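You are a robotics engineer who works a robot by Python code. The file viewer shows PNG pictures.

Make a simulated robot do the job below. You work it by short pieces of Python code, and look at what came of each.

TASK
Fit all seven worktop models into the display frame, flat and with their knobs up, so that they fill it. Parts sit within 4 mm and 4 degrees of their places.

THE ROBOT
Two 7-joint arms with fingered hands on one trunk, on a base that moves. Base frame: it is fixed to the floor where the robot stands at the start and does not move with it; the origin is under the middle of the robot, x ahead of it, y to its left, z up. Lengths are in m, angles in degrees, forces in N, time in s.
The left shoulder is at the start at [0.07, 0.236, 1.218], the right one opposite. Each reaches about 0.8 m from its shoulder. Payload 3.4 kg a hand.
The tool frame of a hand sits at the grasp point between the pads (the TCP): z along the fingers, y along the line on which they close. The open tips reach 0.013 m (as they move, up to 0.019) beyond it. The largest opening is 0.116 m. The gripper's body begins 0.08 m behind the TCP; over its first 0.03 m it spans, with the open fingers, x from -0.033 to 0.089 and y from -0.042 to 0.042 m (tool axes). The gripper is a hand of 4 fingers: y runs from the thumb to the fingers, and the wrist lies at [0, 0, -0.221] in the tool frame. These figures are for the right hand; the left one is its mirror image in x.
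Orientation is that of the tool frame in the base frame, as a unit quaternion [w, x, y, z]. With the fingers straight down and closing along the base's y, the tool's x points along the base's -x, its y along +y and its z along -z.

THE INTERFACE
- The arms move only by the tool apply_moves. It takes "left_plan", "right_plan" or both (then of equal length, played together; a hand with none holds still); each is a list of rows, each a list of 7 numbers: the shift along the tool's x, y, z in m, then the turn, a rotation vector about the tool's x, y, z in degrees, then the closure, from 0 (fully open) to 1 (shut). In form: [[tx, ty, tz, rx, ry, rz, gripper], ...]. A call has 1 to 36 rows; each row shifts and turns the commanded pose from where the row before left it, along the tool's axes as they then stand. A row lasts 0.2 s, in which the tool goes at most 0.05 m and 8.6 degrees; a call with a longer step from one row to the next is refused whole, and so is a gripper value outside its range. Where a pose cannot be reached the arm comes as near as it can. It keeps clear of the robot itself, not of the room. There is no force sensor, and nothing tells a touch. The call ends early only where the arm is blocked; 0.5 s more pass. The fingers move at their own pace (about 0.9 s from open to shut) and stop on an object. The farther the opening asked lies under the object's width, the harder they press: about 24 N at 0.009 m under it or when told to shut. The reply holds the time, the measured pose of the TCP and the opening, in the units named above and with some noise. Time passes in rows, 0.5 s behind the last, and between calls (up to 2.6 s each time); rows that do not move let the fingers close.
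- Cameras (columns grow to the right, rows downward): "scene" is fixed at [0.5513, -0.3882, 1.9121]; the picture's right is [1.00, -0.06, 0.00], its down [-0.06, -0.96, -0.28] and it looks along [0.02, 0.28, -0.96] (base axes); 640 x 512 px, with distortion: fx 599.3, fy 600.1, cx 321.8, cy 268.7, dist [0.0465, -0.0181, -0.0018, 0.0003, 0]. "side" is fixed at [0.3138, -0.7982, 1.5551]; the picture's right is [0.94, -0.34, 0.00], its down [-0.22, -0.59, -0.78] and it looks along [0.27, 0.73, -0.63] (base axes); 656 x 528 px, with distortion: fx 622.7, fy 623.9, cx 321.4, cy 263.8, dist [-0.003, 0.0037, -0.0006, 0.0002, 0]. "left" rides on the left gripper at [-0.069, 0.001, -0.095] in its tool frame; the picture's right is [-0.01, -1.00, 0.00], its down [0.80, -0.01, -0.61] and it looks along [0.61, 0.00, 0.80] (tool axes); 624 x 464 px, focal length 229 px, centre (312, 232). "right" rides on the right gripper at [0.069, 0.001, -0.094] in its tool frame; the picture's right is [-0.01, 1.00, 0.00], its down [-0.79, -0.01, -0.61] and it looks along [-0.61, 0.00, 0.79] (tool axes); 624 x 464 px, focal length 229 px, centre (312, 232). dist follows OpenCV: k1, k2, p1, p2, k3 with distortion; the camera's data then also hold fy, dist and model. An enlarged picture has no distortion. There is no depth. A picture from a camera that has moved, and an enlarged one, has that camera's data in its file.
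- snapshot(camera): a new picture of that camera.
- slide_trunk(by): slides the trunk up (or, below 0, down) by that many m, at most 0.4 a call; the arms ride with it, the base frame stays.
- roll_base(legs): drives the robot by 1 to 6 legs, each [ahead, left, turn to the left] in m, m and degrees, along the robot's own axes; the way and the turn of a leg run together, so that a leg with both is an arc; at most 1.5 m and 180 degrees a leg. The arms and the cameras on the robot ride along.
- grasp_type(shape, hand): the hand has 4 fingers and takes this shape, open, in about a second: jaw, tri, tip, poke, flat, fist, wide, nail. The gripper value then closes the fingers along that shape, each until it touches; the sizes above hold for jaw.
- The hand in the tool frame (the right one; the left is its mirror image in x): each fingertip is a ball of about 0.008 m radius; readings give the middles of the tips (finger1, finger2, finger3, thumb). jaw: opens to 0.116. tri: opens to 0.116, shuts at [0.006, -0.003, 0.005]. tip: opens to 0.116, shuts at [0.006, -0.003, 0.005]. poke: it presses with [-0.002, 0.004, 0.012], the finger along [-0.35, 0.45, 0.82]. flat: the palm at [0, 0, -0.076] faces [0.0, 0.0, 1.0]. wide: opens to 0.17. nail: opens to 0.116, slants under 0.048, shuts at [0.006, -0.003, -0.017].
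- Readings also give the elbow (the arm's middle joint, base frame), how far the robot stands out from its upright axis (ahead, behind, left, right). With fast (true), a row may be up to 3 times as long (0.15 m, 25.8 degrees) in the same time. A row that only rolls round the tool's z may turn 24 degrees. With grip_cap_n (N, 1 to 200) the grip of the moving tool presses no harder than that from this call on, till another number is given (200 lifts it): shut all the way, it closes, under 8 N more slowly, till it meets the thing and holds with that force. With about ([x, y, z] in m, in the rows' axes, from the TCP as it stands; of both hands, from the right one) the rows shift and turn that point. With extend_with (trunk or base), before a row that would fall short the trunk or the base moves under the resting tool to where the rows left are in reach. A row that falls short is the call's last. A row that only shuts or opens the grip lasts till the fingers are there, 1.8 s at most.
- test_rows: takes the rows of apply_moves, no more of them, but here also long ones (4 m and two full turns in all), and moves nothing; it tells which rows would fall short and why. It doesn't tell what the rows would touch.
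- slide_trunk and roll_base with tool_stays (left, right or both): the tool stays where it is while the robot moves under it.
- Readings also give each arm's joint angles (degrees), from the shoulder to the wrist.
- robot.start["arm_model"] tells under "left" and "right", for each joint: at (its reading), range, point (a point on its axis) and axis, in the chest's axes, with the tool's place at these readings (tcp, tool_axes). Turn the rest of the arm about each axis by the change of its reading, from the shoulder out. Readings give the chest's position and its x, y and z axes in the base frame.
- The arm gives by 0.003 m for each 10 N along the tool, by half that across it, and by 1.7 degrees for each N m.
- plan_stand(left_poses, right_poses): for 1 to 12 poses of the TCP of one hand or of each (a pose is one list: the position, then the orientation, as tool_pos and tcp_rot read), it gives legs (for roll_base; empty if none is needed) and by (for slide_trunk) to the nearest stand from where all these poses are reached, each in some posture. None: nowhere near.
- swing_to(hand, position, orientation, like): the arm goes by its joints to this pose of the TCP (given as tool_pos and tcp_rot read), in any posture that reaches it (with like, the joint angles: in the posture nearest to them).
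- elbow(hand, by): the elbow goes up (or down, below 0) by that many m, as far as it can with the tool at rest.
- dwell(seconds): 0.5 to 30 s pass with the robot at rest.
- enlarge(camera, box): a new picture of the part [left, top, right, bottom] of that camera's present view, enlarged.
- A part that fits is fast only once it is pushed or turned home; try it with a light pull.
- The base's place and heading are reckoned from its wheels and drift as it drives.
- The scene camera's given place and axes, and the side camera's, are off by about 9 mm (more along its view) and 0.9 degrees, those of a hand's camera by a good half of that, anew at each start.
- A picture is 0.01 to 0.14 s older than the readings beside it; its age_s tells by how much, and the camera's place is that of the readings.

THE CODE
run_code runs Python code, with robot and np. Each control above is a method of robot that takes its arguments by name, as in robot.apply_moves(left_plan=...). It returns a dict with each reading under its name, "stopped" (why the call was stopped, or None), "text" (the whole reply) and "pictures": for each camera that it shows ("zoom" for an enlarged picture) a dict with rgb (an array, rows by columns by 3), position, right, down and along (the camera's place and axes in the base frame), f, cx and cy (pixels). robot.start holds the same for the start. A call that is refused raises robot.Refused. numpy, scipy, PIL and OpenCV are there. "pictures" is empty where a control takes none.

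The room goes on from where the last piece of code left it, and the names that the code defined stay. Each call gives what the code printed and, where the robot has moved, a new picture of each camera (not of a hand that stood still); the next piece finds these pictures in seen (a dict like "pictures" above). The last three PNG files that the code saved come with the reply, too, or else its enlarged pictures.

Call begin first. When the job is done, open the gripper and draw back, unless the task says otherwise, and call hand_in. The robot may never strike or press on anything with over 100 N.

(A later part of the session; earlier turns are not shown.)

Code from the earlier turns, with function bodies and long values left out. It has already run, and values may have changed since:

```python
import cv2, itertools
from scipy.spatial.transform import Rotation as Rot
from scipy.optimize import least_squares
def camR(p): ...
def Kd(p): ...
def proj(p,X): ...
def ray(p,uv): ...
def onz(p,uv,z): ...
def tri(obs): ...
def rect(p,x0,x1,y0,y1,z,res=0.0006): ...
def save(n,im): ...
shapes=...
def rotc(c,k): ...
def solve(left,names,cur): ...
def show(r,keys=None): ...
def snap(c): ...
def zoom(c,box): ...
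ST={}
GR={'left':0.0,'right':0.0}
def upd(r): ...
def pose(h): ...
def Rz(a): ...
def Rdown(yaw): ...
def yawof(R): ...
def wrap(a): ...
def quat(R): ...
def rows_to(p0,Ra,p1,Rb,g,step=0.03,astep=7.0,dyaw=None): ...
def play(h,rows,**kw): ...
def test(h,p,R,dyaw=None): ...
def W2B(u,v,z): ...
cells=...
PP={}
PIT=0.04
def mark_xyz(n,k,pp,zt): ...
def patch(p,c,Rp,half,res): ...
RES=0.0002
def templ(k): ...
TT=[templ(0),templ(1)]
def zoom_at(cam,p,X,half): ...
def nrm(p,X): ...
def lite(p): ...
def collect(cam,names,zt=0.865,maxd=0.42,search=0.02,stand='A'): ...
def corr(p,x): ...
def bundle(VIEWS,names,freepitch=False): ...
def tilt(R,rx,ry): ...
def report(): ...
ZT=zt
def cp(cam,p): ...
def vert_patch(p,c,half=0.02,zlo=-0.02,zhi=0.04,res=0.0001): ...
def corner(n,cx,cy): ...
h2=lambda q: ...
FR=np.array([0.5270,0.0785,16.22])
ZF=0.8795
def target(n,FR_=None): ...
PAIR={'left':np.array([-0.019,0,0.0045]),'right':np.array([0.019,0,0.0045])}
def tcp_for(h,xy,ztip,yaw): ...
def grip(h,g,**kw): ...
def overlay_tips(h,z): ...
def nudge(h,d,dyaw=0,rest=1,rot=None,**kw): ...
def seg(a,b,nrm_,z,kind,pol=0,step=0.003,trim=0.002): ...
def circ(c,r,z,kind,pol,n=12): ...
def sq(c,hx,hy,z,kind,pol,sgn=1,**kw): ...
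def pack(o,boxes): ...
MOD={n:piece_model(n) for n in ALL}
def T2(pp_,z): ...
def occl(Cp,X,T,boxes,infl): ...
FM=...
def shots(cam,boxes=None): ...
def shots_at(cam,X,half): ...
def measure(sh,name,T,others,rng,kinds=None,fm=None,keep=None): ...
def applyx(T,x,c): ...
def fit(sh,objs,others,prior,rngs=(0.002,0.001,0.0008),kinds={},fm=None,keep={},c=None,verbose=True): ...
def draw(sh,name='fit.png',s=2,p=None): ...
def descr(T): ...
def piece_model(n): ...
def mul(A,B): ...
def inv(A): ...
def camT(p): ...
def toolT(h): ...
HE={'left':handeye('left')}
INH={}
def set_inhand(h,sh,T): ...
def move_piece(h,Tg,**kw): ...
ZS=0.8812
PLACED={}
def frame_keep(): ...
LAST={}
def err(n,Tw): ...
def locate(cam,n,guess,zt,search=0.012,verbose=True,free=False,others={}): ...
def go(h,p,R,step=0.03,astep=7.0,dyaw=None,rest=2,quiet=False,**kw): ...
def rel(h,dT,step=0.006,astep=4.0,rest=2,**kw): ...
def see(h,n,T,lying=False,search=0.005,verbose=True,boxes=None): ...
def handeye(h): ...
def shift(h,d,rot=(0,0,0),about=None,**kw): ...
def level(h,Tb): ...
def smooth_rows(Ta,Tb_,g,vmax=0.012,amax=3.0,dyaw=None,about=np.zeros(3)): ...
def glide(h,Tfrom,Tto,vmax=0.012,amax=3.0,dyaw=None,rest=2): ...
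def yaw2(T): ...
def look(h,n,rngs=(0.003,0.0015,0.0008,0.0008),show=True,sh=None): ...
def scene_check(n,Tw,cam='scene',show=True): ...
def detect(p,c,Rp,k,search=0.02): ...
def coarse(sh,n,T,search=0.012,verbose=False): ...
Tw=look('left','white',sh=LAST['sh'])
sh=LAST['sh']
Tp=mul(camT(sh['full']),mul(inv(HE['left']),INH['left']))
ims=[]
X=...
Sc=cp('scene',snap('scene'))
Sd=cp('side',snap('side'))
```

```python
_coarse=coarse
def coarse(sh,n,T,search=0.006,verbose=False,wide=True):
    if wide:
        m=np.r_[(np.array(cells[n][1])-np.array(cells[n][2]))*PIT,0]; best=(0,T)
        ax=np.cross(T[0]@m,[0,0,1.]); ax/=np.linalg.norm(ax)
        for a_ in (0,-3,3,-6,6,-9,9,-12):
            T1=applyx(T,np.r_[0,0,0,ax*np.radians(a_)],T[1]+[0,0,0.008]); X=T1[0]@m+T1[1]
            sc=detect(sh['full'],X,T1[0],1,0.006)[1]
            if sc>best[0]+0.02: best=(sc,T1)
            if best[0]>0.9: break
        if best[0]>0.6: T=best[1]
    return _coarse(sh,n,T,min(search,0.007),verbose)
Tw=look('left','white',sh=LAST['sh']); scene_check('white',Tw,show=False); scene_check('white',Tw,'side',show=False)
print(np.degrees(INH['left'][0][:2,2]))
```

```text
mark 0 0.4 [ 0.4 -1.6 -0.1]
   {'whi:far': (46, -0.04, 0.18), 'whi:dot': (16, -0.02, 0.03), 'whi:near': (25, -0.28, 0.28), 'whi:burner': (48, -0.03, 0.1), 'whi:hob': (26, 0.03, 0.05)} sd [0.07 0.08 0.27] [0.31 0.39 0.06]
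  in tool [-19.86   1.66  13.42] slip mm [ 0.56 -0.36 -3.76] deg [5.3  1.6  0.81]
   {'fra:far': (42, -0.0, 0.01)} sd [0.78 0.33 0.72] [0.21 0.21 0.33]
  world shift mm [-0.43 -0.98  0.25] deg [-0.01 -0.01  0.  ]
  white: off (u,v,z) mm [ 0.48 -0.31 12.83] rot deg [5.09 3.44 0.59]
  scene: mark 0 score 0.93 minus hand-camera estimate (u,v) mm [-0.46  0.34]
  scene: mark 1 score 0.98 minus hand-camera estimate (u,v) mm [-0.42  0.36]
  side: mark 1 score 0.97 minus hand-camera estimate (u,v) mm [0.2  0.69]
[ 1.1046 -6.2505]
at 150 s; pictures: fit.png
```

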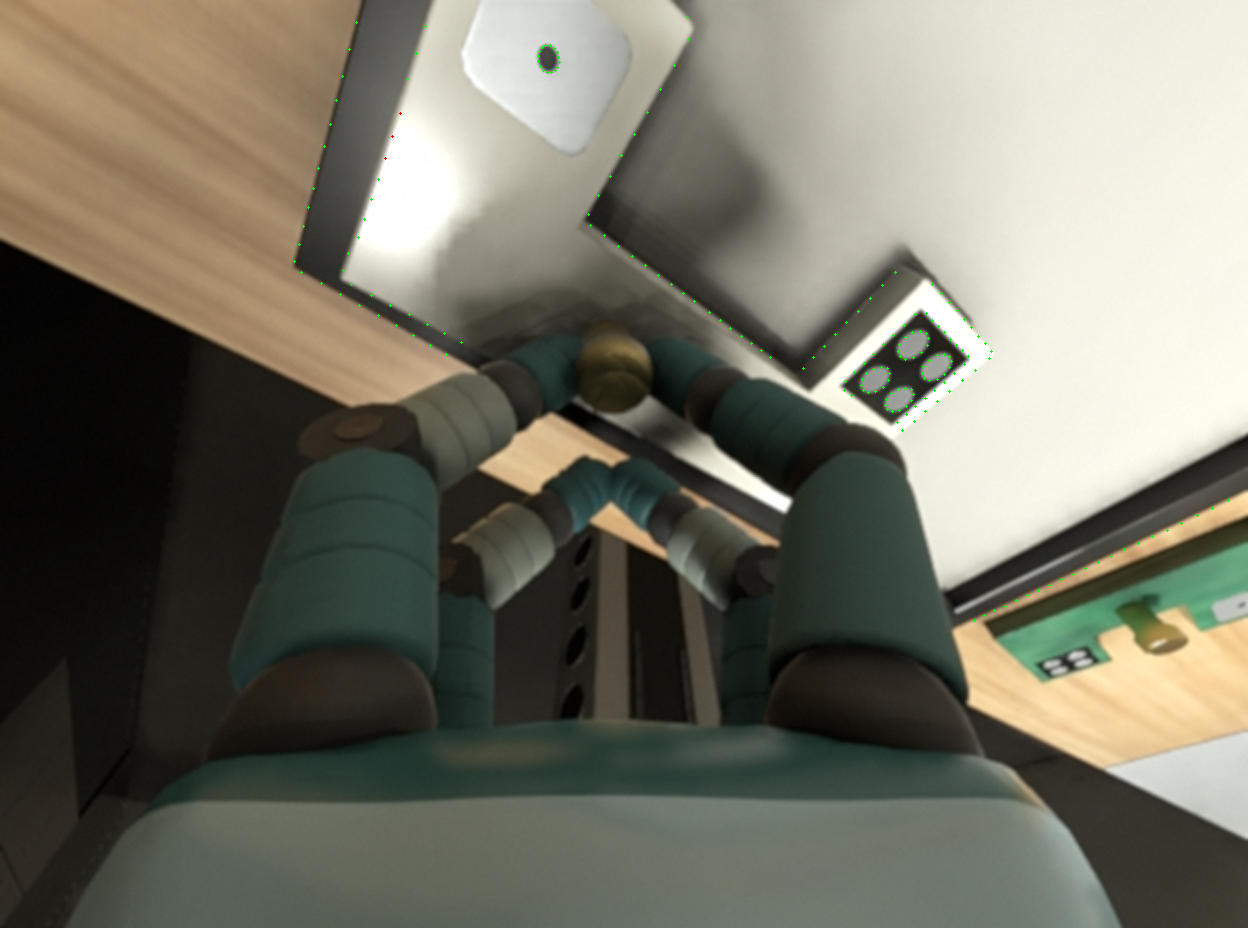

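```python
def uv(d): return Rz(FR[2])@np.array(d,float)
shift('left',uv([0.0018,-0.002,0]),rot=(0,0,-0.5),about=INH['left'][1],step=0.001,rest=1)
shift('left',[0,0,-0.007],step=0.0015)
Tw=look('left','white',show=False)
d,rv=err('white',Tw)
shift('left',[0,0,-(d[2]-0.0008)],step=0.0015)
Tw=look('left','white'); scene_check('white',Tw); scene_check('white',Tw,'side')
```

```text
mark 0 0.43 [-0.4 -0.4  0. ]
   {'whi:far': (46, -0.09, 0.13), 'whi:dot': (16, -0.01, 0.02), 'whi:near': (24, -0.26, 0.26), 'whi:burner': (48, -0.04, 0.08), 'whi:hob': (26, 0.02, 0.05)} sd [0.06 0.08 0.26] [0.31 0.38 0.06]
  in tool [-20.     1.39  12.98] slip mm [ 0.25 -0.1   0.47] deg [-1.24 -1.5   0.16]
   {'fra:far': (41, -0.01, 0.02)} sd [0.84 0.34 0.71] [0.21 0.21 0.34]
  world shift mm [-0.06 -0.09  0.77] deg [-0.03 -0.03  0.  ]
  white: off (u,v,z) mm [ 2.63 -2.1   6.37] rot deg [3.56 1.57 0.3 ]
  white: off (u,v,z) mm [ 2.63 -2.1   6.37] rot deg [3.56 1.57 0.3 ]
   mark 0 0.42 [-0.4 -0.4 -0. ]
   {'whi:far': (46, -0.01, 0.06), 'whi:dot': (16, -0.02, 0.02), 'whi:near': (24, -0.24, 0.24), 'whi:hob': (25, 0.01, 0.04), 'whi:burner': (48, -0.03, 0.08)} sd [0.06 0.08 0.25] [0.3  0.37 0.05]
  in tool [-20.11   0.96  12.66] slip mm [ 0.33 -0.27  0.35] deg [-2.15 -1.96 -0.04]
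   {'fra:far': (37, 0.0, 0.01)} sd [0.88 0.34 0.71] [0.21 0.21 0.35]
  world shift mm [-0.95 -1.29 -0.28] deg [0.02 0.   0.02]
  white: off (u,v,z) mm [ 2.54 -2.18  1.42] rot deg [ 1.85 -0.38  0.16]
  scene: mark 0 score 0.93 minus hand-camera estimate (u,v) mm [-0.14  0.23]
  scene: mark 1 score 0.98 minus hand-camera estimate (u,v) mm [-0.11  0.32]
  side: mark 1 score 0.97 minus hand-camera estimate (u,v) mm [0.57 0.75]
at 154 s; pictures: scene, left, side, fit.png, scene.png, side.png
```

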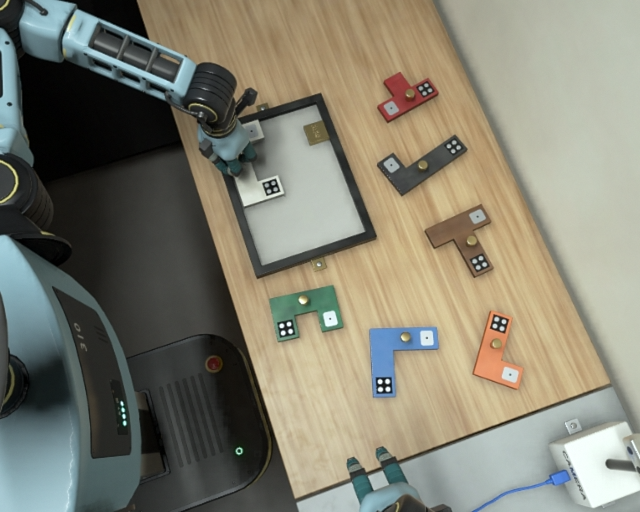

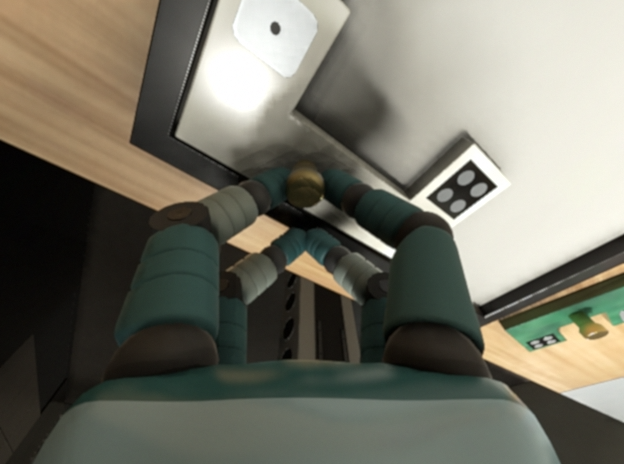

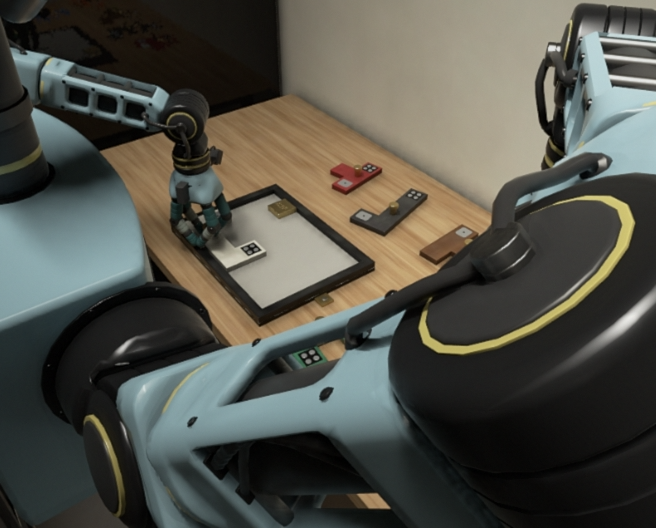

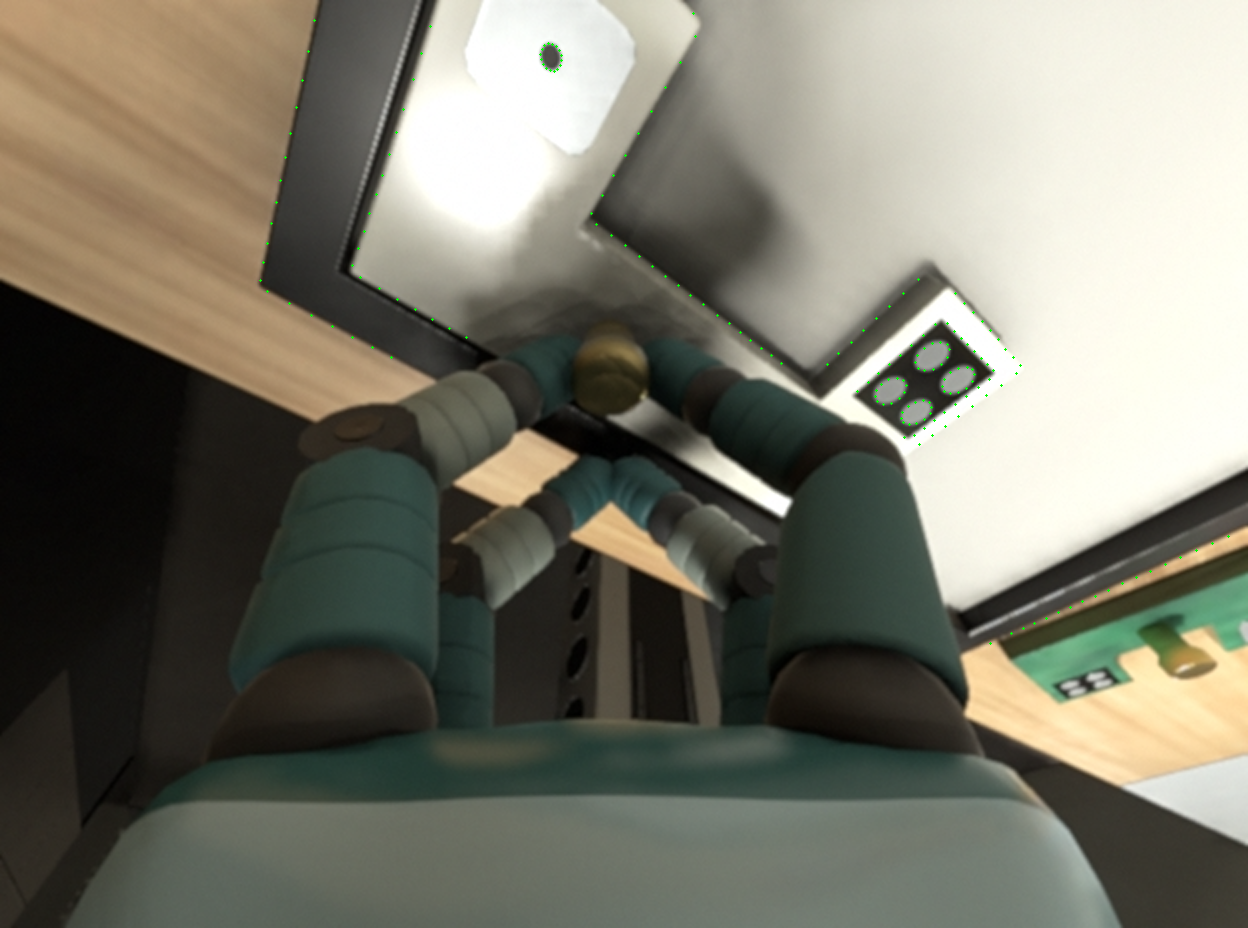

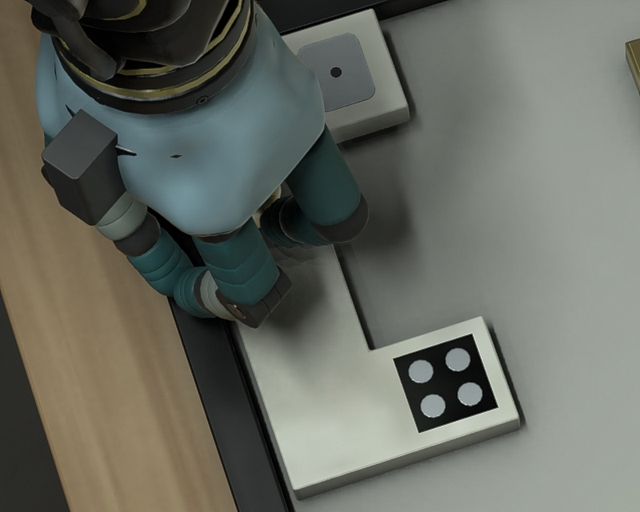

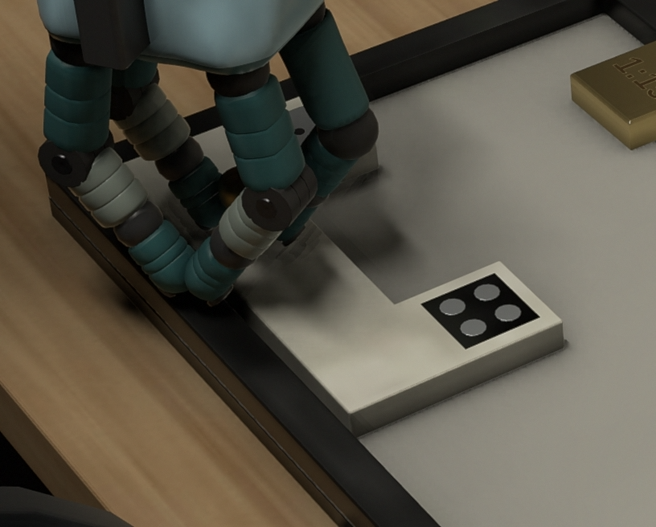

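```python
shift('left',uv([-0.0028,0.0022,-0.0005]),step=0.001)
Tw=look('left','white',show=False); d,rv=err('white',Tw)
shift('left',uv([np.clip(-0.0005-d[0],-0.0015,0.0015),np.clip(0.0003-d[1],-0.0015,0.0015),-0.0015]),rot=(0,0,-np.clip(rv[2],-1,1)),about=INH['left'][1],step=0.001)
Tw=look('left','white',show=False); scene_check('white',Tw); scene_check('white',Tw,'side')
```

```text
mark 0 0.42 [-0.7 -0.5 -0. ]
   {'whi:far': (46, -0.07, 0.09), 'whi:dot': (16, -0.01, 0.02), 'whi:near': (24, -0.22, 0.23), 'whi:burner': (48, -0.04, 0.08), 'whi:hob': (29, 0.01, 0.03)} sd [0.06 0.08 0.25] [0.3  0.37 0.05]
  in tool [-20.14   0.82  12.56] slip mm [ 0.1  -0.09  0.1 ] deg [-0.31  0.    0.46]
   {'fra:far': (19, -0.01, 0.01), 'fra:near': (20, -0.01, 0.01)} sd [0.87 0.32 0.73] [0.22 0.22 0.35]
  world shift mm [-2.19 -0.76  0.06] deg [0.02 0.01 0.05]
  white: off (u,v,z) mm [ 0.55 -0.83  1.86] rot deg [ 1.51 -0.43  0.63]
  white: off (u,v,z) mm [ 0.55 -0.83  1.86] rot deg [ 1.51 -0.43  0.63]
   mark 0 0.42 [-0.2 -0.8 -0. ]
   {'whi:far': (45, -0.08, 0.13), 'whi:dot': (16, -0.01, 0.02), 'whi:near': (25, -0.15, 0.16), 'whi:hob': (28, 0.01, 0.03), 'whi:burner': (48, -0.04, 0.08)} sd [0.06 0.08 0.26] [0.31 0.37 0.05]
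  in tool [-20.18   0.68  12.62] slip mm [ 0.11 -0.09 -0.06] deg [-0.36 -0.33 -0.1 ]
   {'fra:far': (19, -0.0, 0.01), 'fra:near': (20, -0.01, 0.04)} sd [0.87 0.32 0.73] [0.22 0.22 0.35]
  world shift mm [-1.06 -1.2   0.03] deg [0.   0.01 0.02]
  white: off (u,v,z) mm [-0.04 -0.01  1.05] rot deg [ 1.07 -0.53 -0.01]
  scene: mark 0 score 0.93 minus hand-camera estimate (u,v) mm [-0.98  0.1 ]
  scene: mark 1 score 0.98 minus hand-camera estimate (u,v) mm [-0.91  0.31]
  side: mark 1 score 0.97 minus hand-camera estimate (u,v) mm [-0.86 -0.03]
at 156 s; pictures: scene, left, side, scene.png, side.png
```

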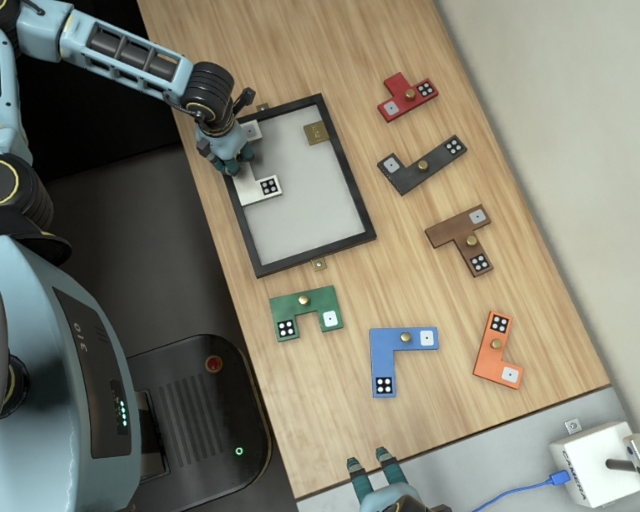

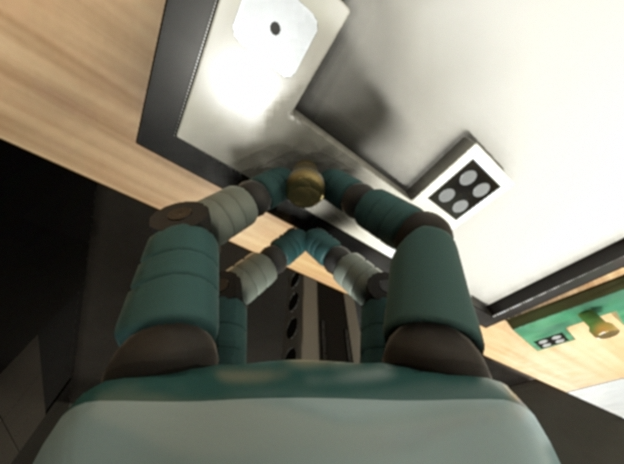

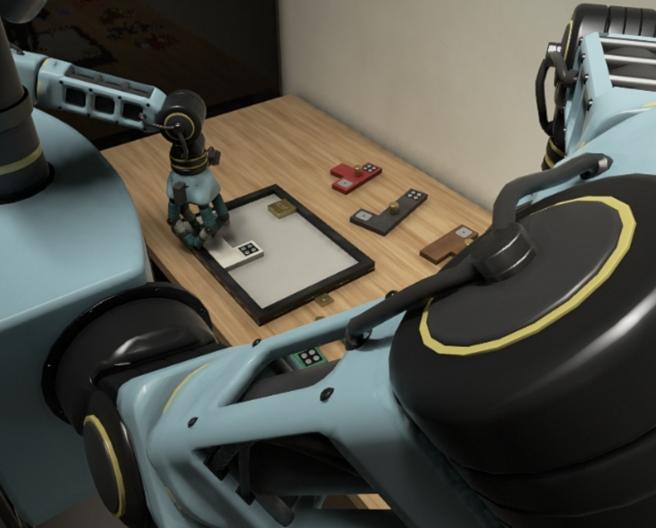

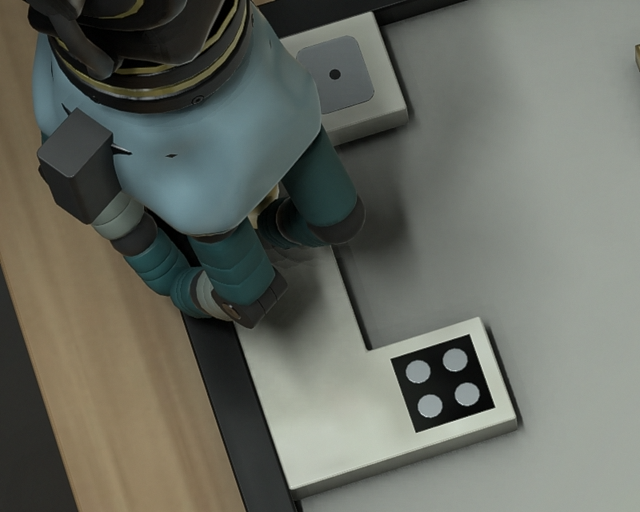

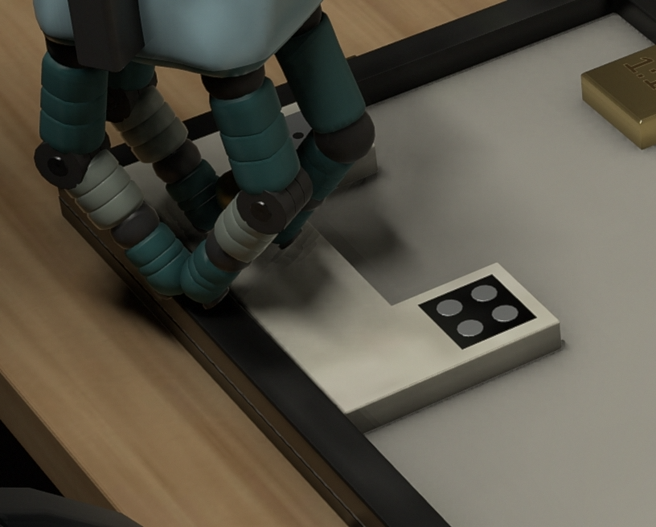

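```python
def release(h,g=0.68):
    for gg in (0.85,g):
        GR[h]=gg; play(h,[[0,0,0,0,0,0,gg]]*2)
    print('  opened',ST[h+'_gripper_width'],ST[h+'_fingertips'])
release('left')
shift('left',[0,0,0.035],step=0.007,rest=0)
yw=PP['green'][2]+180
go('left',tcp_for('left',PP['green'],ZT+0.09,100),Rdown(100),dyaw=50,step=0.03)
def check(n,cam='scene',zt=None):
    g=PLACED.get(n,target(n))
    q,T,sh=locate(cam,n,g,ZS if zt is None else zt,search=0.005,verbose=False); err(n,T); return q
PLACED['white']=check('white'); check('white','side')
```

```text
opened 0.0369 [[-0.0193, 0.0269, 0.0051], [0.0183, 0.0269, 0.0049], [0.019, -0.0257, 0.0045], [-0.0193, -0.0267, 0.0052]]
left at [ 0.5445 -0.1723  0.9676] err mm [-1.1  0.4  0. ] rot err [ 0.25 -0.06 -0.18] w 0.037 t 163.3
   marker scores 0.12423507869243622 0
  white: off (u,v,z) mm [-3.18 -1.01 -0.  ] rot deg [ 0.   -0.    2.62]
  white: off (u,v,z) mm [-1.08 -0.47 -0.  ] rot deg [-0.   -0.   -0.01]
at 163 s; pictures: scene, left, side, 490_zoom.png, 492_zoom.png
```

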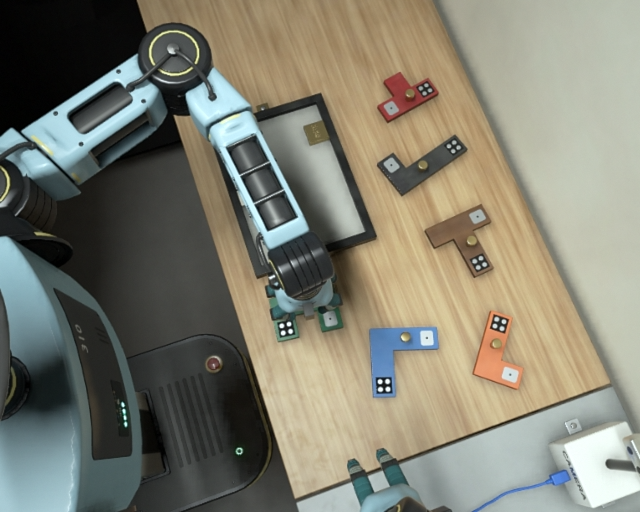

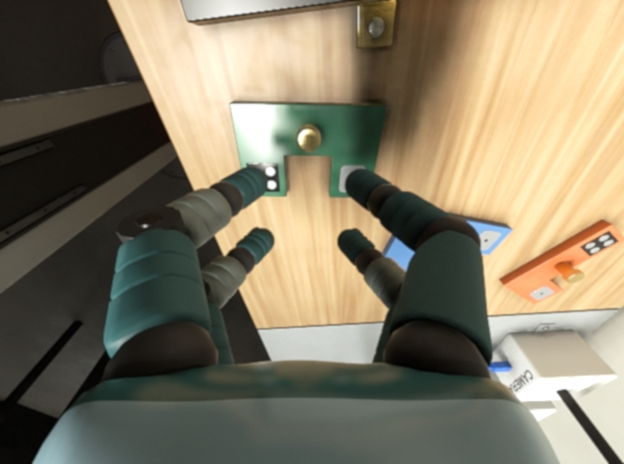

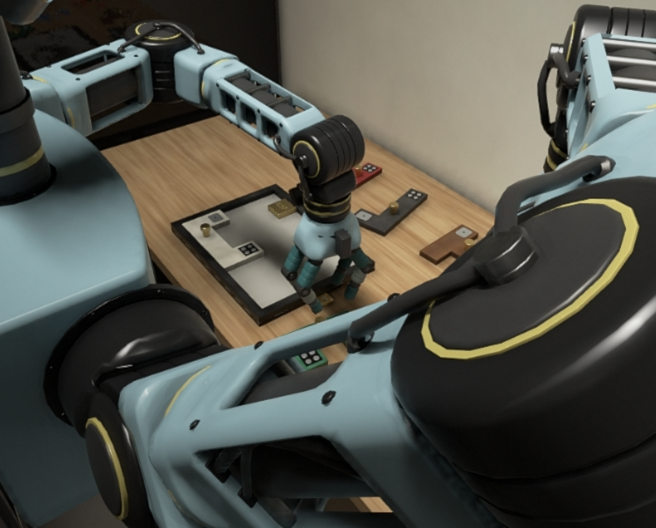

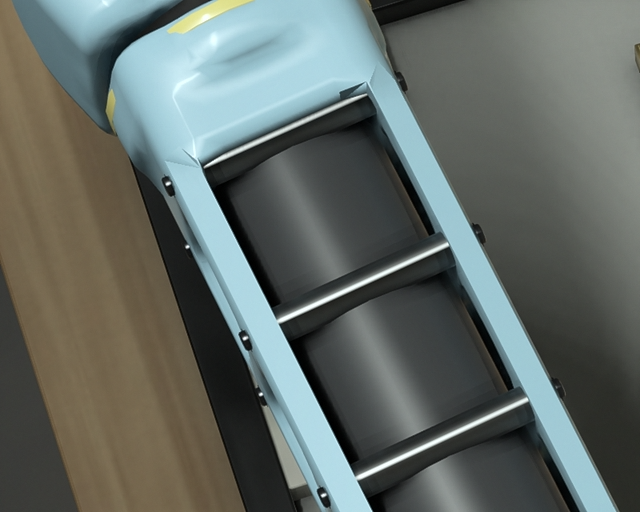

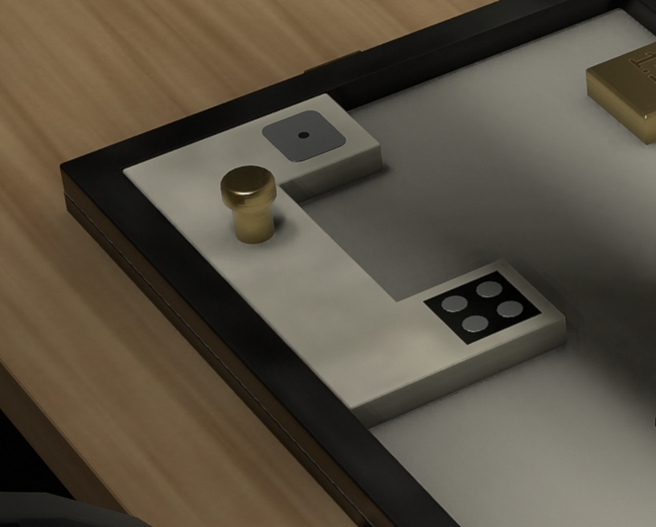

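```python
def check(n,cam='scene',zt=None):
    g=PLACED.get(n,target(n)); zt=ZS if zt is None else zt
    ctr=T2(g,zt)[0]@np.r_[(np.mean(shapes[n],0)-cells[n][2])*PIT,0]+T2(g,zt)[1]
    full=cp(cam,snap(cam)); z=cp(cam,zoom_at(cam,full,ctr,0.09))
    Y=[detect(z,mark_xyz(n,k,g,zt),Rz(g[2]),k,0.006) for k in(0,1)]
    if min(Y[0][1],Y[1][1])<0.7: print('  ',n,'hidden from',cam,round(Y[0][1],2),round(Y[1][1],2)); return None
    d=Y[1][0]-Y[0][0]; m=np.subtract(cells[n][1],cells[n][0]); th=np.degrees(np.arctan2(d[1],d[0])-np.arctan2(m[1],m[0]))
    k=(Y[0][0]+Y[1][0])/2+Rz(th)@np.r_[(np.array(cells[n][2])-np.mean(cells[n][:2],0))*PIT,0]
    q=np.array([k[0],k[1],th]); print(cam,'span err mm %.2f'%((np.linalg.norm(d)-np.linalg.norm(m)*PIT)*1e3),end=''); err(n,T2(q,zt)); return q
del PLACED['white']; PLACED['white']=check('white','side')
_measure=measure
def measure(sh,name,T,others,rng,kinds=None,fm=None,keep=None):
    M=MOD[name]; X=M['X']@T[0].T+T[1]; N=M['N']@T[0].T; V=sh['full']['position']-X; V/=np.linalg.norm(V,axis=1)[:,None]
    k=~((M['kind']=='near')&((V*N).sum(1)<0.2))
    return _measure(sh,name,T,others,rng,kinds,fm,k if keep is None else k&keep)
def see(h,n,T,lying=False,search=0.005,verbose=True,boxes=None):
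    sh=shots(h,boxes)
    if T is None: T=mul(camT(sh['full']),mul(inv(HE[h]),INH[h]))
    if not lying: T=coarse(sh,n,T,search)
    o,x,sd_=fit(sh,{n:T},{},[0.003,0.003,0.001,0.003,0.003,0.02] if lying else [0.003]*3+[0.1]*3,rngs=(0.0035,0.002,0.001,0.0008) if lying else (0.002,0.001,0.0008),fm=FM[h],verbose=verbose)
    Th=mul(HE[h],mul(inv(camT(sh['full'])),o[n]))
    print('  seen',descr(o[n]),'| in tool',np.round(Th[1]*1e3,2),'normal',np.round(np.degrees(Th[0][:2,2]),2),'yaw',round(np.degrees(np.arctan2(Th[0][1,0],-Th[0][0,0])),2),'t',ST['t'])
    LAST['sh']=sh
    return o[n],Th,sh
def approach(h,n,yaw,q=None):
    q=PP[n] if q is None else q
    go(h,tcp_for(h,q,ZT+0.036,yaw),Rdown(yaw),step=0.015)
    want=PAIR[h]+[0,0,0.0095]
    Tb,Th,sh=see(h,n,T2(q,ZT),lying=True)
    assert np.linalg.norm((Th[1]-want)[:2])<0.008
    rel(h,(np.eye(3),Th[1]-want-[0,0,0.004]))
    for i in range(3):
        Tb,Th,sh=see(h,n,Tb,lying=True,verbose=False); e=Th[1]-want
        if np.abs(e).max()<0.0006 or i==2: break
        assert np.linalg.norm(e)<0.008
        rel(h,(np.eye(3),e),step=0.002)
    INH[h]=Th; draw(sh); return Tb
def pinch(h,n,cap=6):
    grip(h,1.0,grip_cap_n=cap); play(h,[[0,0,0,0,0,0,1.0]]*3)
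    rel(h,(np.eye(3),np.array([0,0,-0.008])),step=0.002)
    Tb,Th,sh=see(h,n,None); INH[h]=Th; print(ST[h+'_gripper_width'],ST[h+'_fingertips']); draw(sh); return Tb
grip('left',0.62)
print(test('left',tcp_for('left',PP['green'],ZT+0.09,190),Rdown(190),90))
go('left',tcp_for('left',PP['green'],ZT+0.07,190),Rdown(190),dyaw=90)
Tb=approach('left','green',190)
```

```text
side span err mm -0.13  white: off (u,v,z) mm [-1.11 -0.51  0.  ] rot deg [ 0.    0.   -0.01]
width 0.0434 [[-0.0193, 0.0295, 0.0049], [0.0195, 0.0296, 0.0044], [0.0196, -0.0297, 0.0053], [-0.018, -0.0292, 0.0053]]
every row is in reach
left fingertips at the last pose, as now bent (base frame): [[0.548, -0.184, 0.964], [0.585, -0.178, 0.964], [0.575, -0.119, 0.964], [0.537, -0.126, 0.964]]
left at [ 0.5617 -0.1512  0.9495] err mm [ 0.7 -0.5  1.9] rot err [-0.13  0.22  0.1 ] w 0.0437 t 167.1
left at [ 0.5594 -0.1516  0.9136] err mm [-1.6 -0.9  0. ] rot err [-0.21 -0.25  0.21] w 0.0437 t 168.3
   {'gre:burner': (48, 0.15, 0.15), 'gre:hob': (32, -0.02, 0.04), 'gre:far': (55, -0.04, 0.12)} sd [0.15 0.12 0.41] [0.31 0.33 0.19]
  seen pos [ 0.5426 -0.154   0.8718] yaw 9.50 tilt [0.11 0.  ] | in tool [-17.33  -0.46  39.43] normal [0.13 0.27] yaw 179.44 t 168.3
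  seen pos [ 0.5418 -0.1549  0.8719] yaw 9.51 tilt [0.14 0.02] | in tool [-20.12  -0.39  17.89] normal [0.12 0.22] yaw 179.41 t 169.7
  seen pos [ 0.5433 -0.154   0.8721] yaw 9.50 tilt [0.12 0.05] | in tool [-19.     0.17  14.29] normal [0.16 0.36] yaw 179.41 t 170.7
at 171 s; pictures: scene, left, side, fit.png
```

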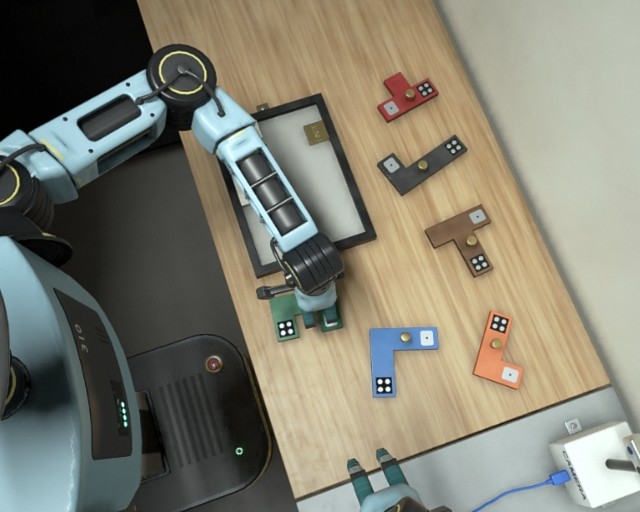

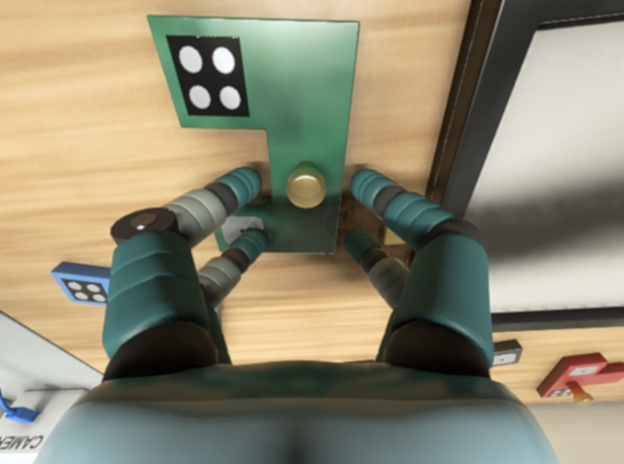

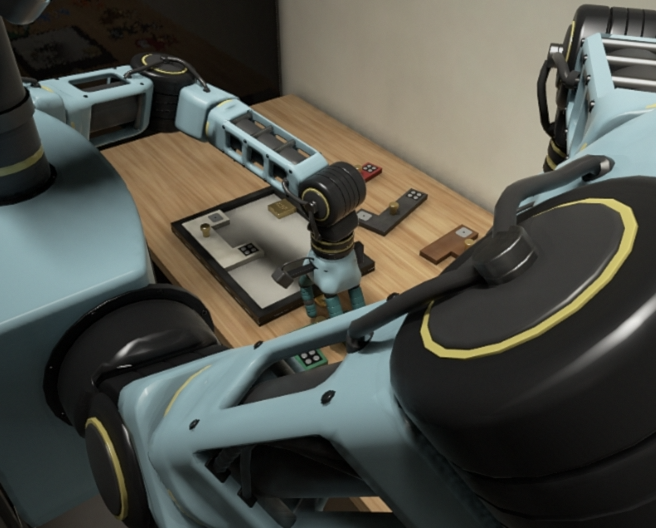

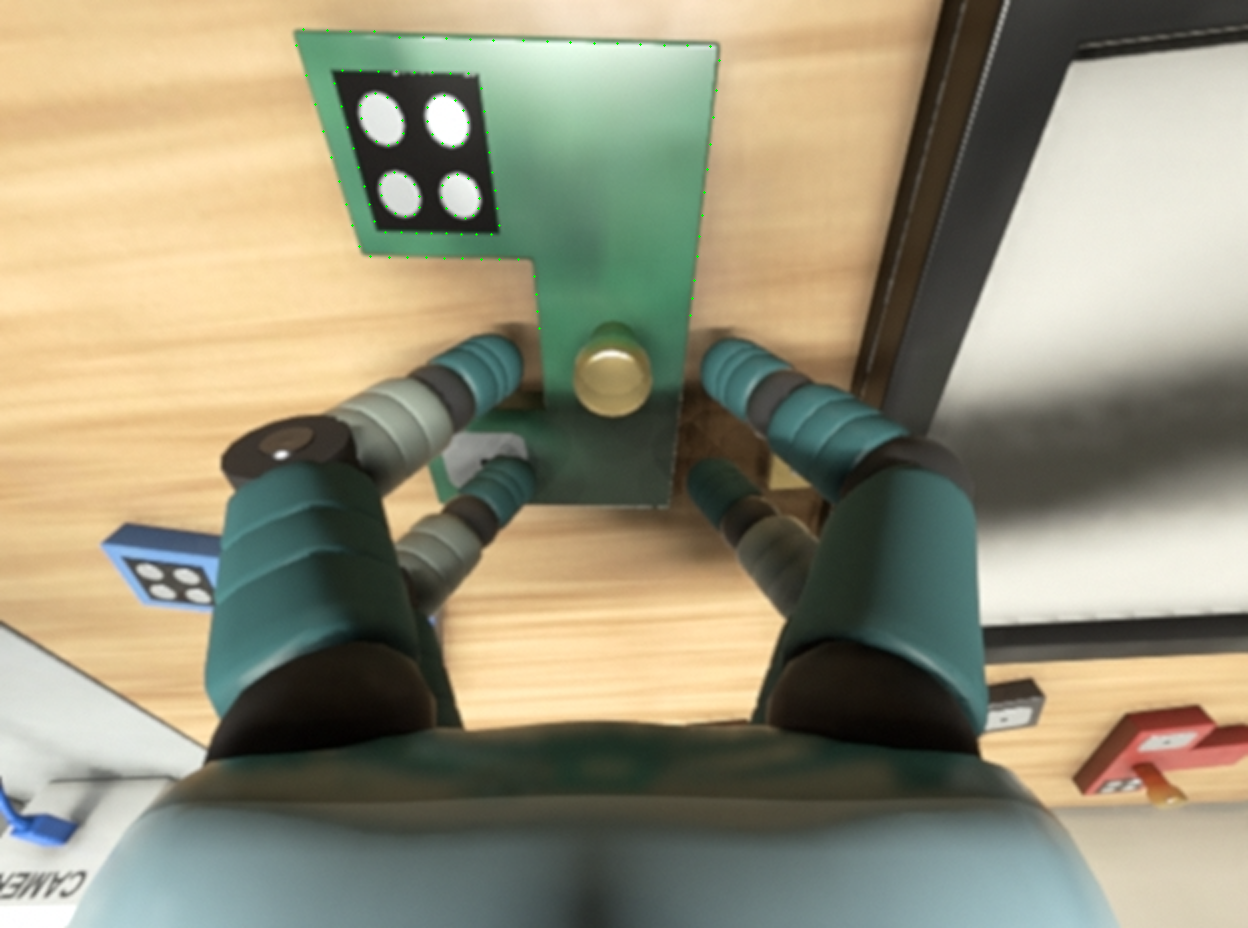

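```python
def held(h,n):
    assert ST[h+'_gripper_width']>0.005,'lost it'
    Tb,Th,sh=see(h,n,None,verbose=False); INH[h]=Th; return Tb
def flat(T,z=None,dyaw=0,xy=None): 
    return T2([*(T[1][:2] if xy is None else xy),yaw2(T)+dyaw],T[1][2] if z is None else z)
Tb=pinch('left','green')
glide('left',Tb,flat(Tb,0.90),vmax=0.006); Tb=held('left','green')
glide('left',Tb,flat(Tb,0.905,-87,xy=[0.55,-0.08]),dyaw=-87,amax=3.2); Tb=held('left','green'); draw(LAST['sh'])
```

```text
width 0.0082 [[-0.0188, 0.0138, 0.0052], [0.018, 0.0066, 0.0042], [0.0188, -0.006, 0.003], [-0.0183, -0.0142, 0.0044]]
   {'gre:burner': (48, 0.1, 0.1), 'gre:hob': (32, -0.04, 0.04), 'gre:far': (51, -0.04, 0.12)} sd [0.19 0.14 0.73] [0.58 0.93 0.2 ]
  seen pos [ 0.5419 -0.1526  0.8826] yaw 9.97 tilt [4.62 0.51] | in tool [-19.24  -1.33  13.14] normal [-0.11  4.87] yaw 179.86 t 175.4
0.0081 [[-0.0191, 0.0123, 0.0056], [0.0193, 0.0053, 0.003], [0.0189, -0.006, 0.0046], [-0.018, -0.013, 0.0034]]
  moved; width 0.0081 tcp [0.5616, -0.1495, 0.9143]
  seen pos [ 0.5433 -0.1541  0.8996] yaw 9.84 tilt [0.7  0.03] | in tool [-19.16  -1.45  13.11] normal [-0.22  5.29] yaw 179.8 t 177.1
  moved; width 0.0065 tcp [0.5543, -0.0978, 0.9195]
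   mark 0 0.52 [ 0.3 -0.8  0. ]
  seen pos [ 0.5495 -0.0781  0.9048] yaw -77.10 tilt [ 0.23 -0.31] | in tool [-19.49  -1.76  12.31] normal [0.06 5.57] yaw 179.9 t 184.2
at 184 s; pictures: scene, left, side, fit.png
```

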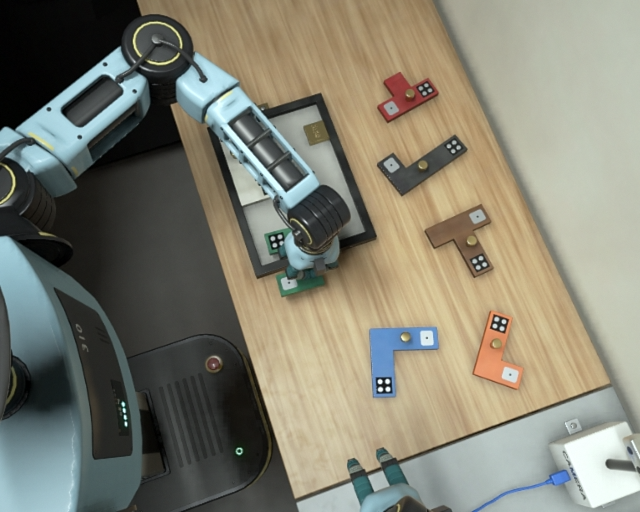

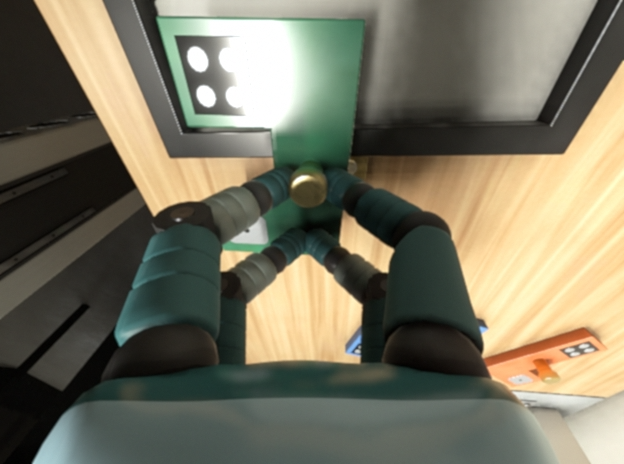

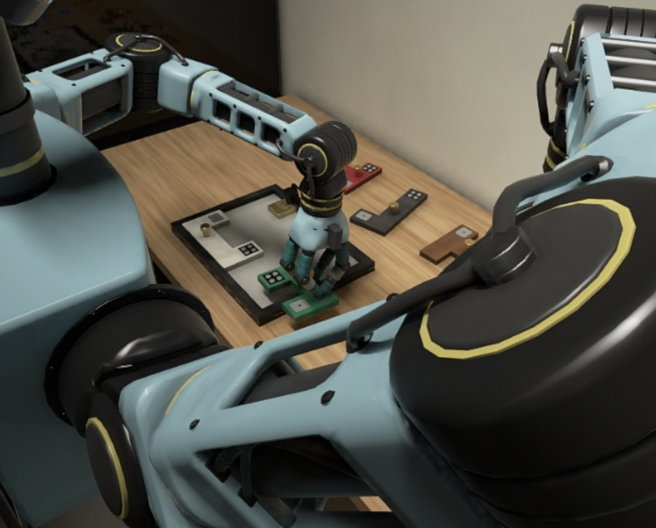

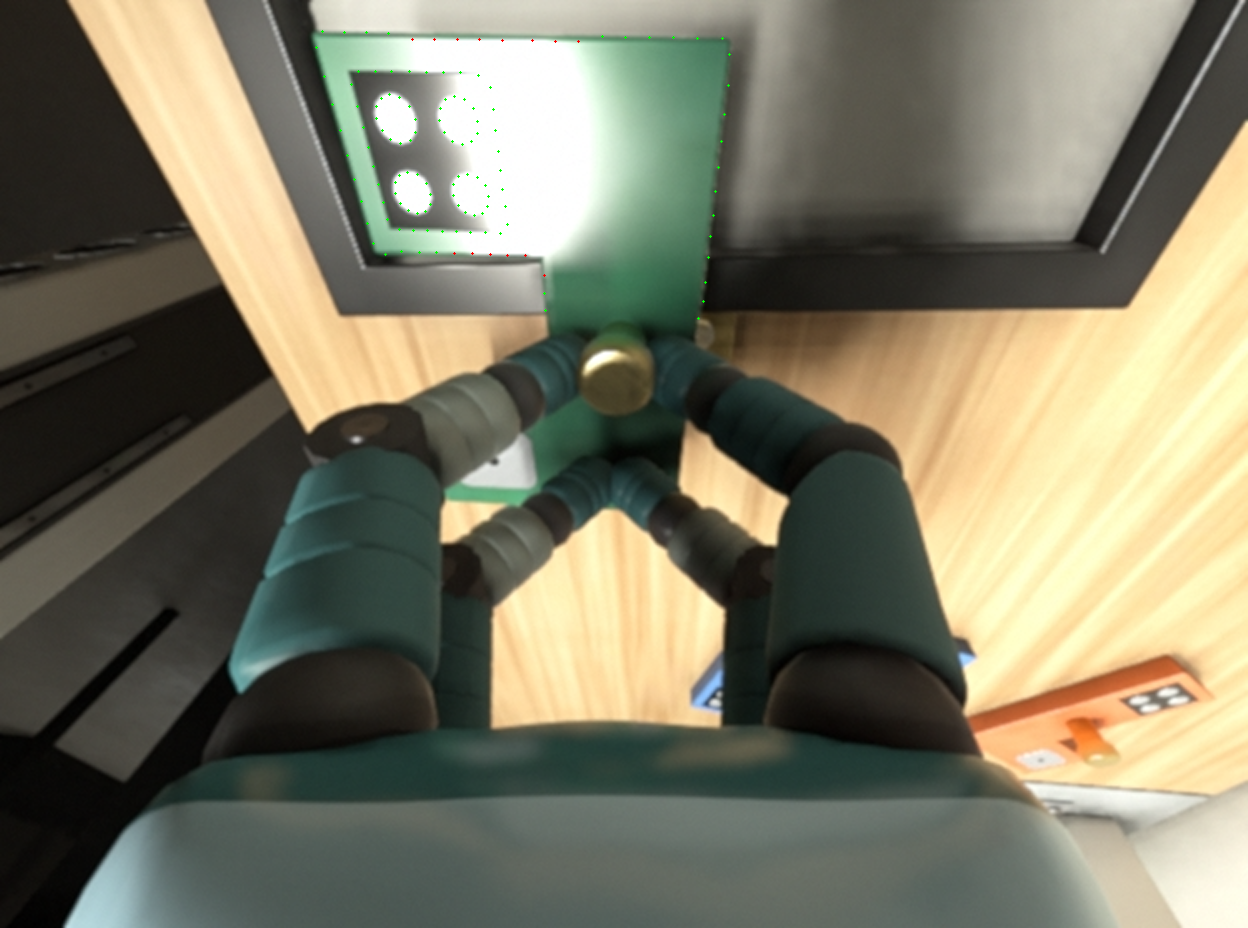

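```python
tg=target('green')
glide('left',Tb,T2([0.548,0.0,tg[2]],0.905),dyaw=wrap(tg[2]-yaw2(Tb)),amax=3.2); Tb=held('left','green')
glide('left',Tb,T2(tg,ZS+0.017),vmax=0.01)
assert ST['left_gripper_width']>0.005
Tw=look('left','green'); scene_check('green',Tw); scene_check('green',Tw,'side')
q=check('white')
```

```text
moved; width 0.0065 tcp [0.5295, -0.0048, 0.9192]
   mark 0 0.36 [ 0.6  1.5 -0. ]
  seen pos [ 0.5478 -0.0004  0.904 ] yaw -163.38 tilt [1.23 1.36] | in tool [-19.78  -1.94  13.19] normal [-0.54  4.05] yaw 179.95 t 190.8
  moved; width 0.0064 tcp [0.495, 0.1122, 0.9102]
   mark 0 0.37 [-4.1  5.7  0. ]
   {'gre:burner': (48, 0.14, 0.14), 'gre:hob': (32, -0.04, 0.05), 'gre:far': (52, -0.04, 0.09)} sd [0.2  0.13 0.75] [0.61 0.95 0.23]
  in tool [-19.81  -1.79  13.02] slip mm [-0.03 -0.14  0.19] deg [ 0.02 -0.31 -0.06]
   {'fra:far': (44, 0.0, 0.02)} sd [1.29 0.93 0.44] [0.22 0.21 0.31]
  world shift mm [ 0.18 -1.57 -0.73] deg [-0.   -0.02 -0.  ]
  green: off (u,v,z) mm [ 0.61  0.99 16.03] rot deg [ 0.29 -0.06 -0.04]
  scene: mark 1 score 0.98 minus hand-camera estimate (u,v) mm [0.36 0.42]
   white hidden from scene 0 0.96
at 195 s; pictures: scene, left, side, fit.png, scene.png, side.png
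```

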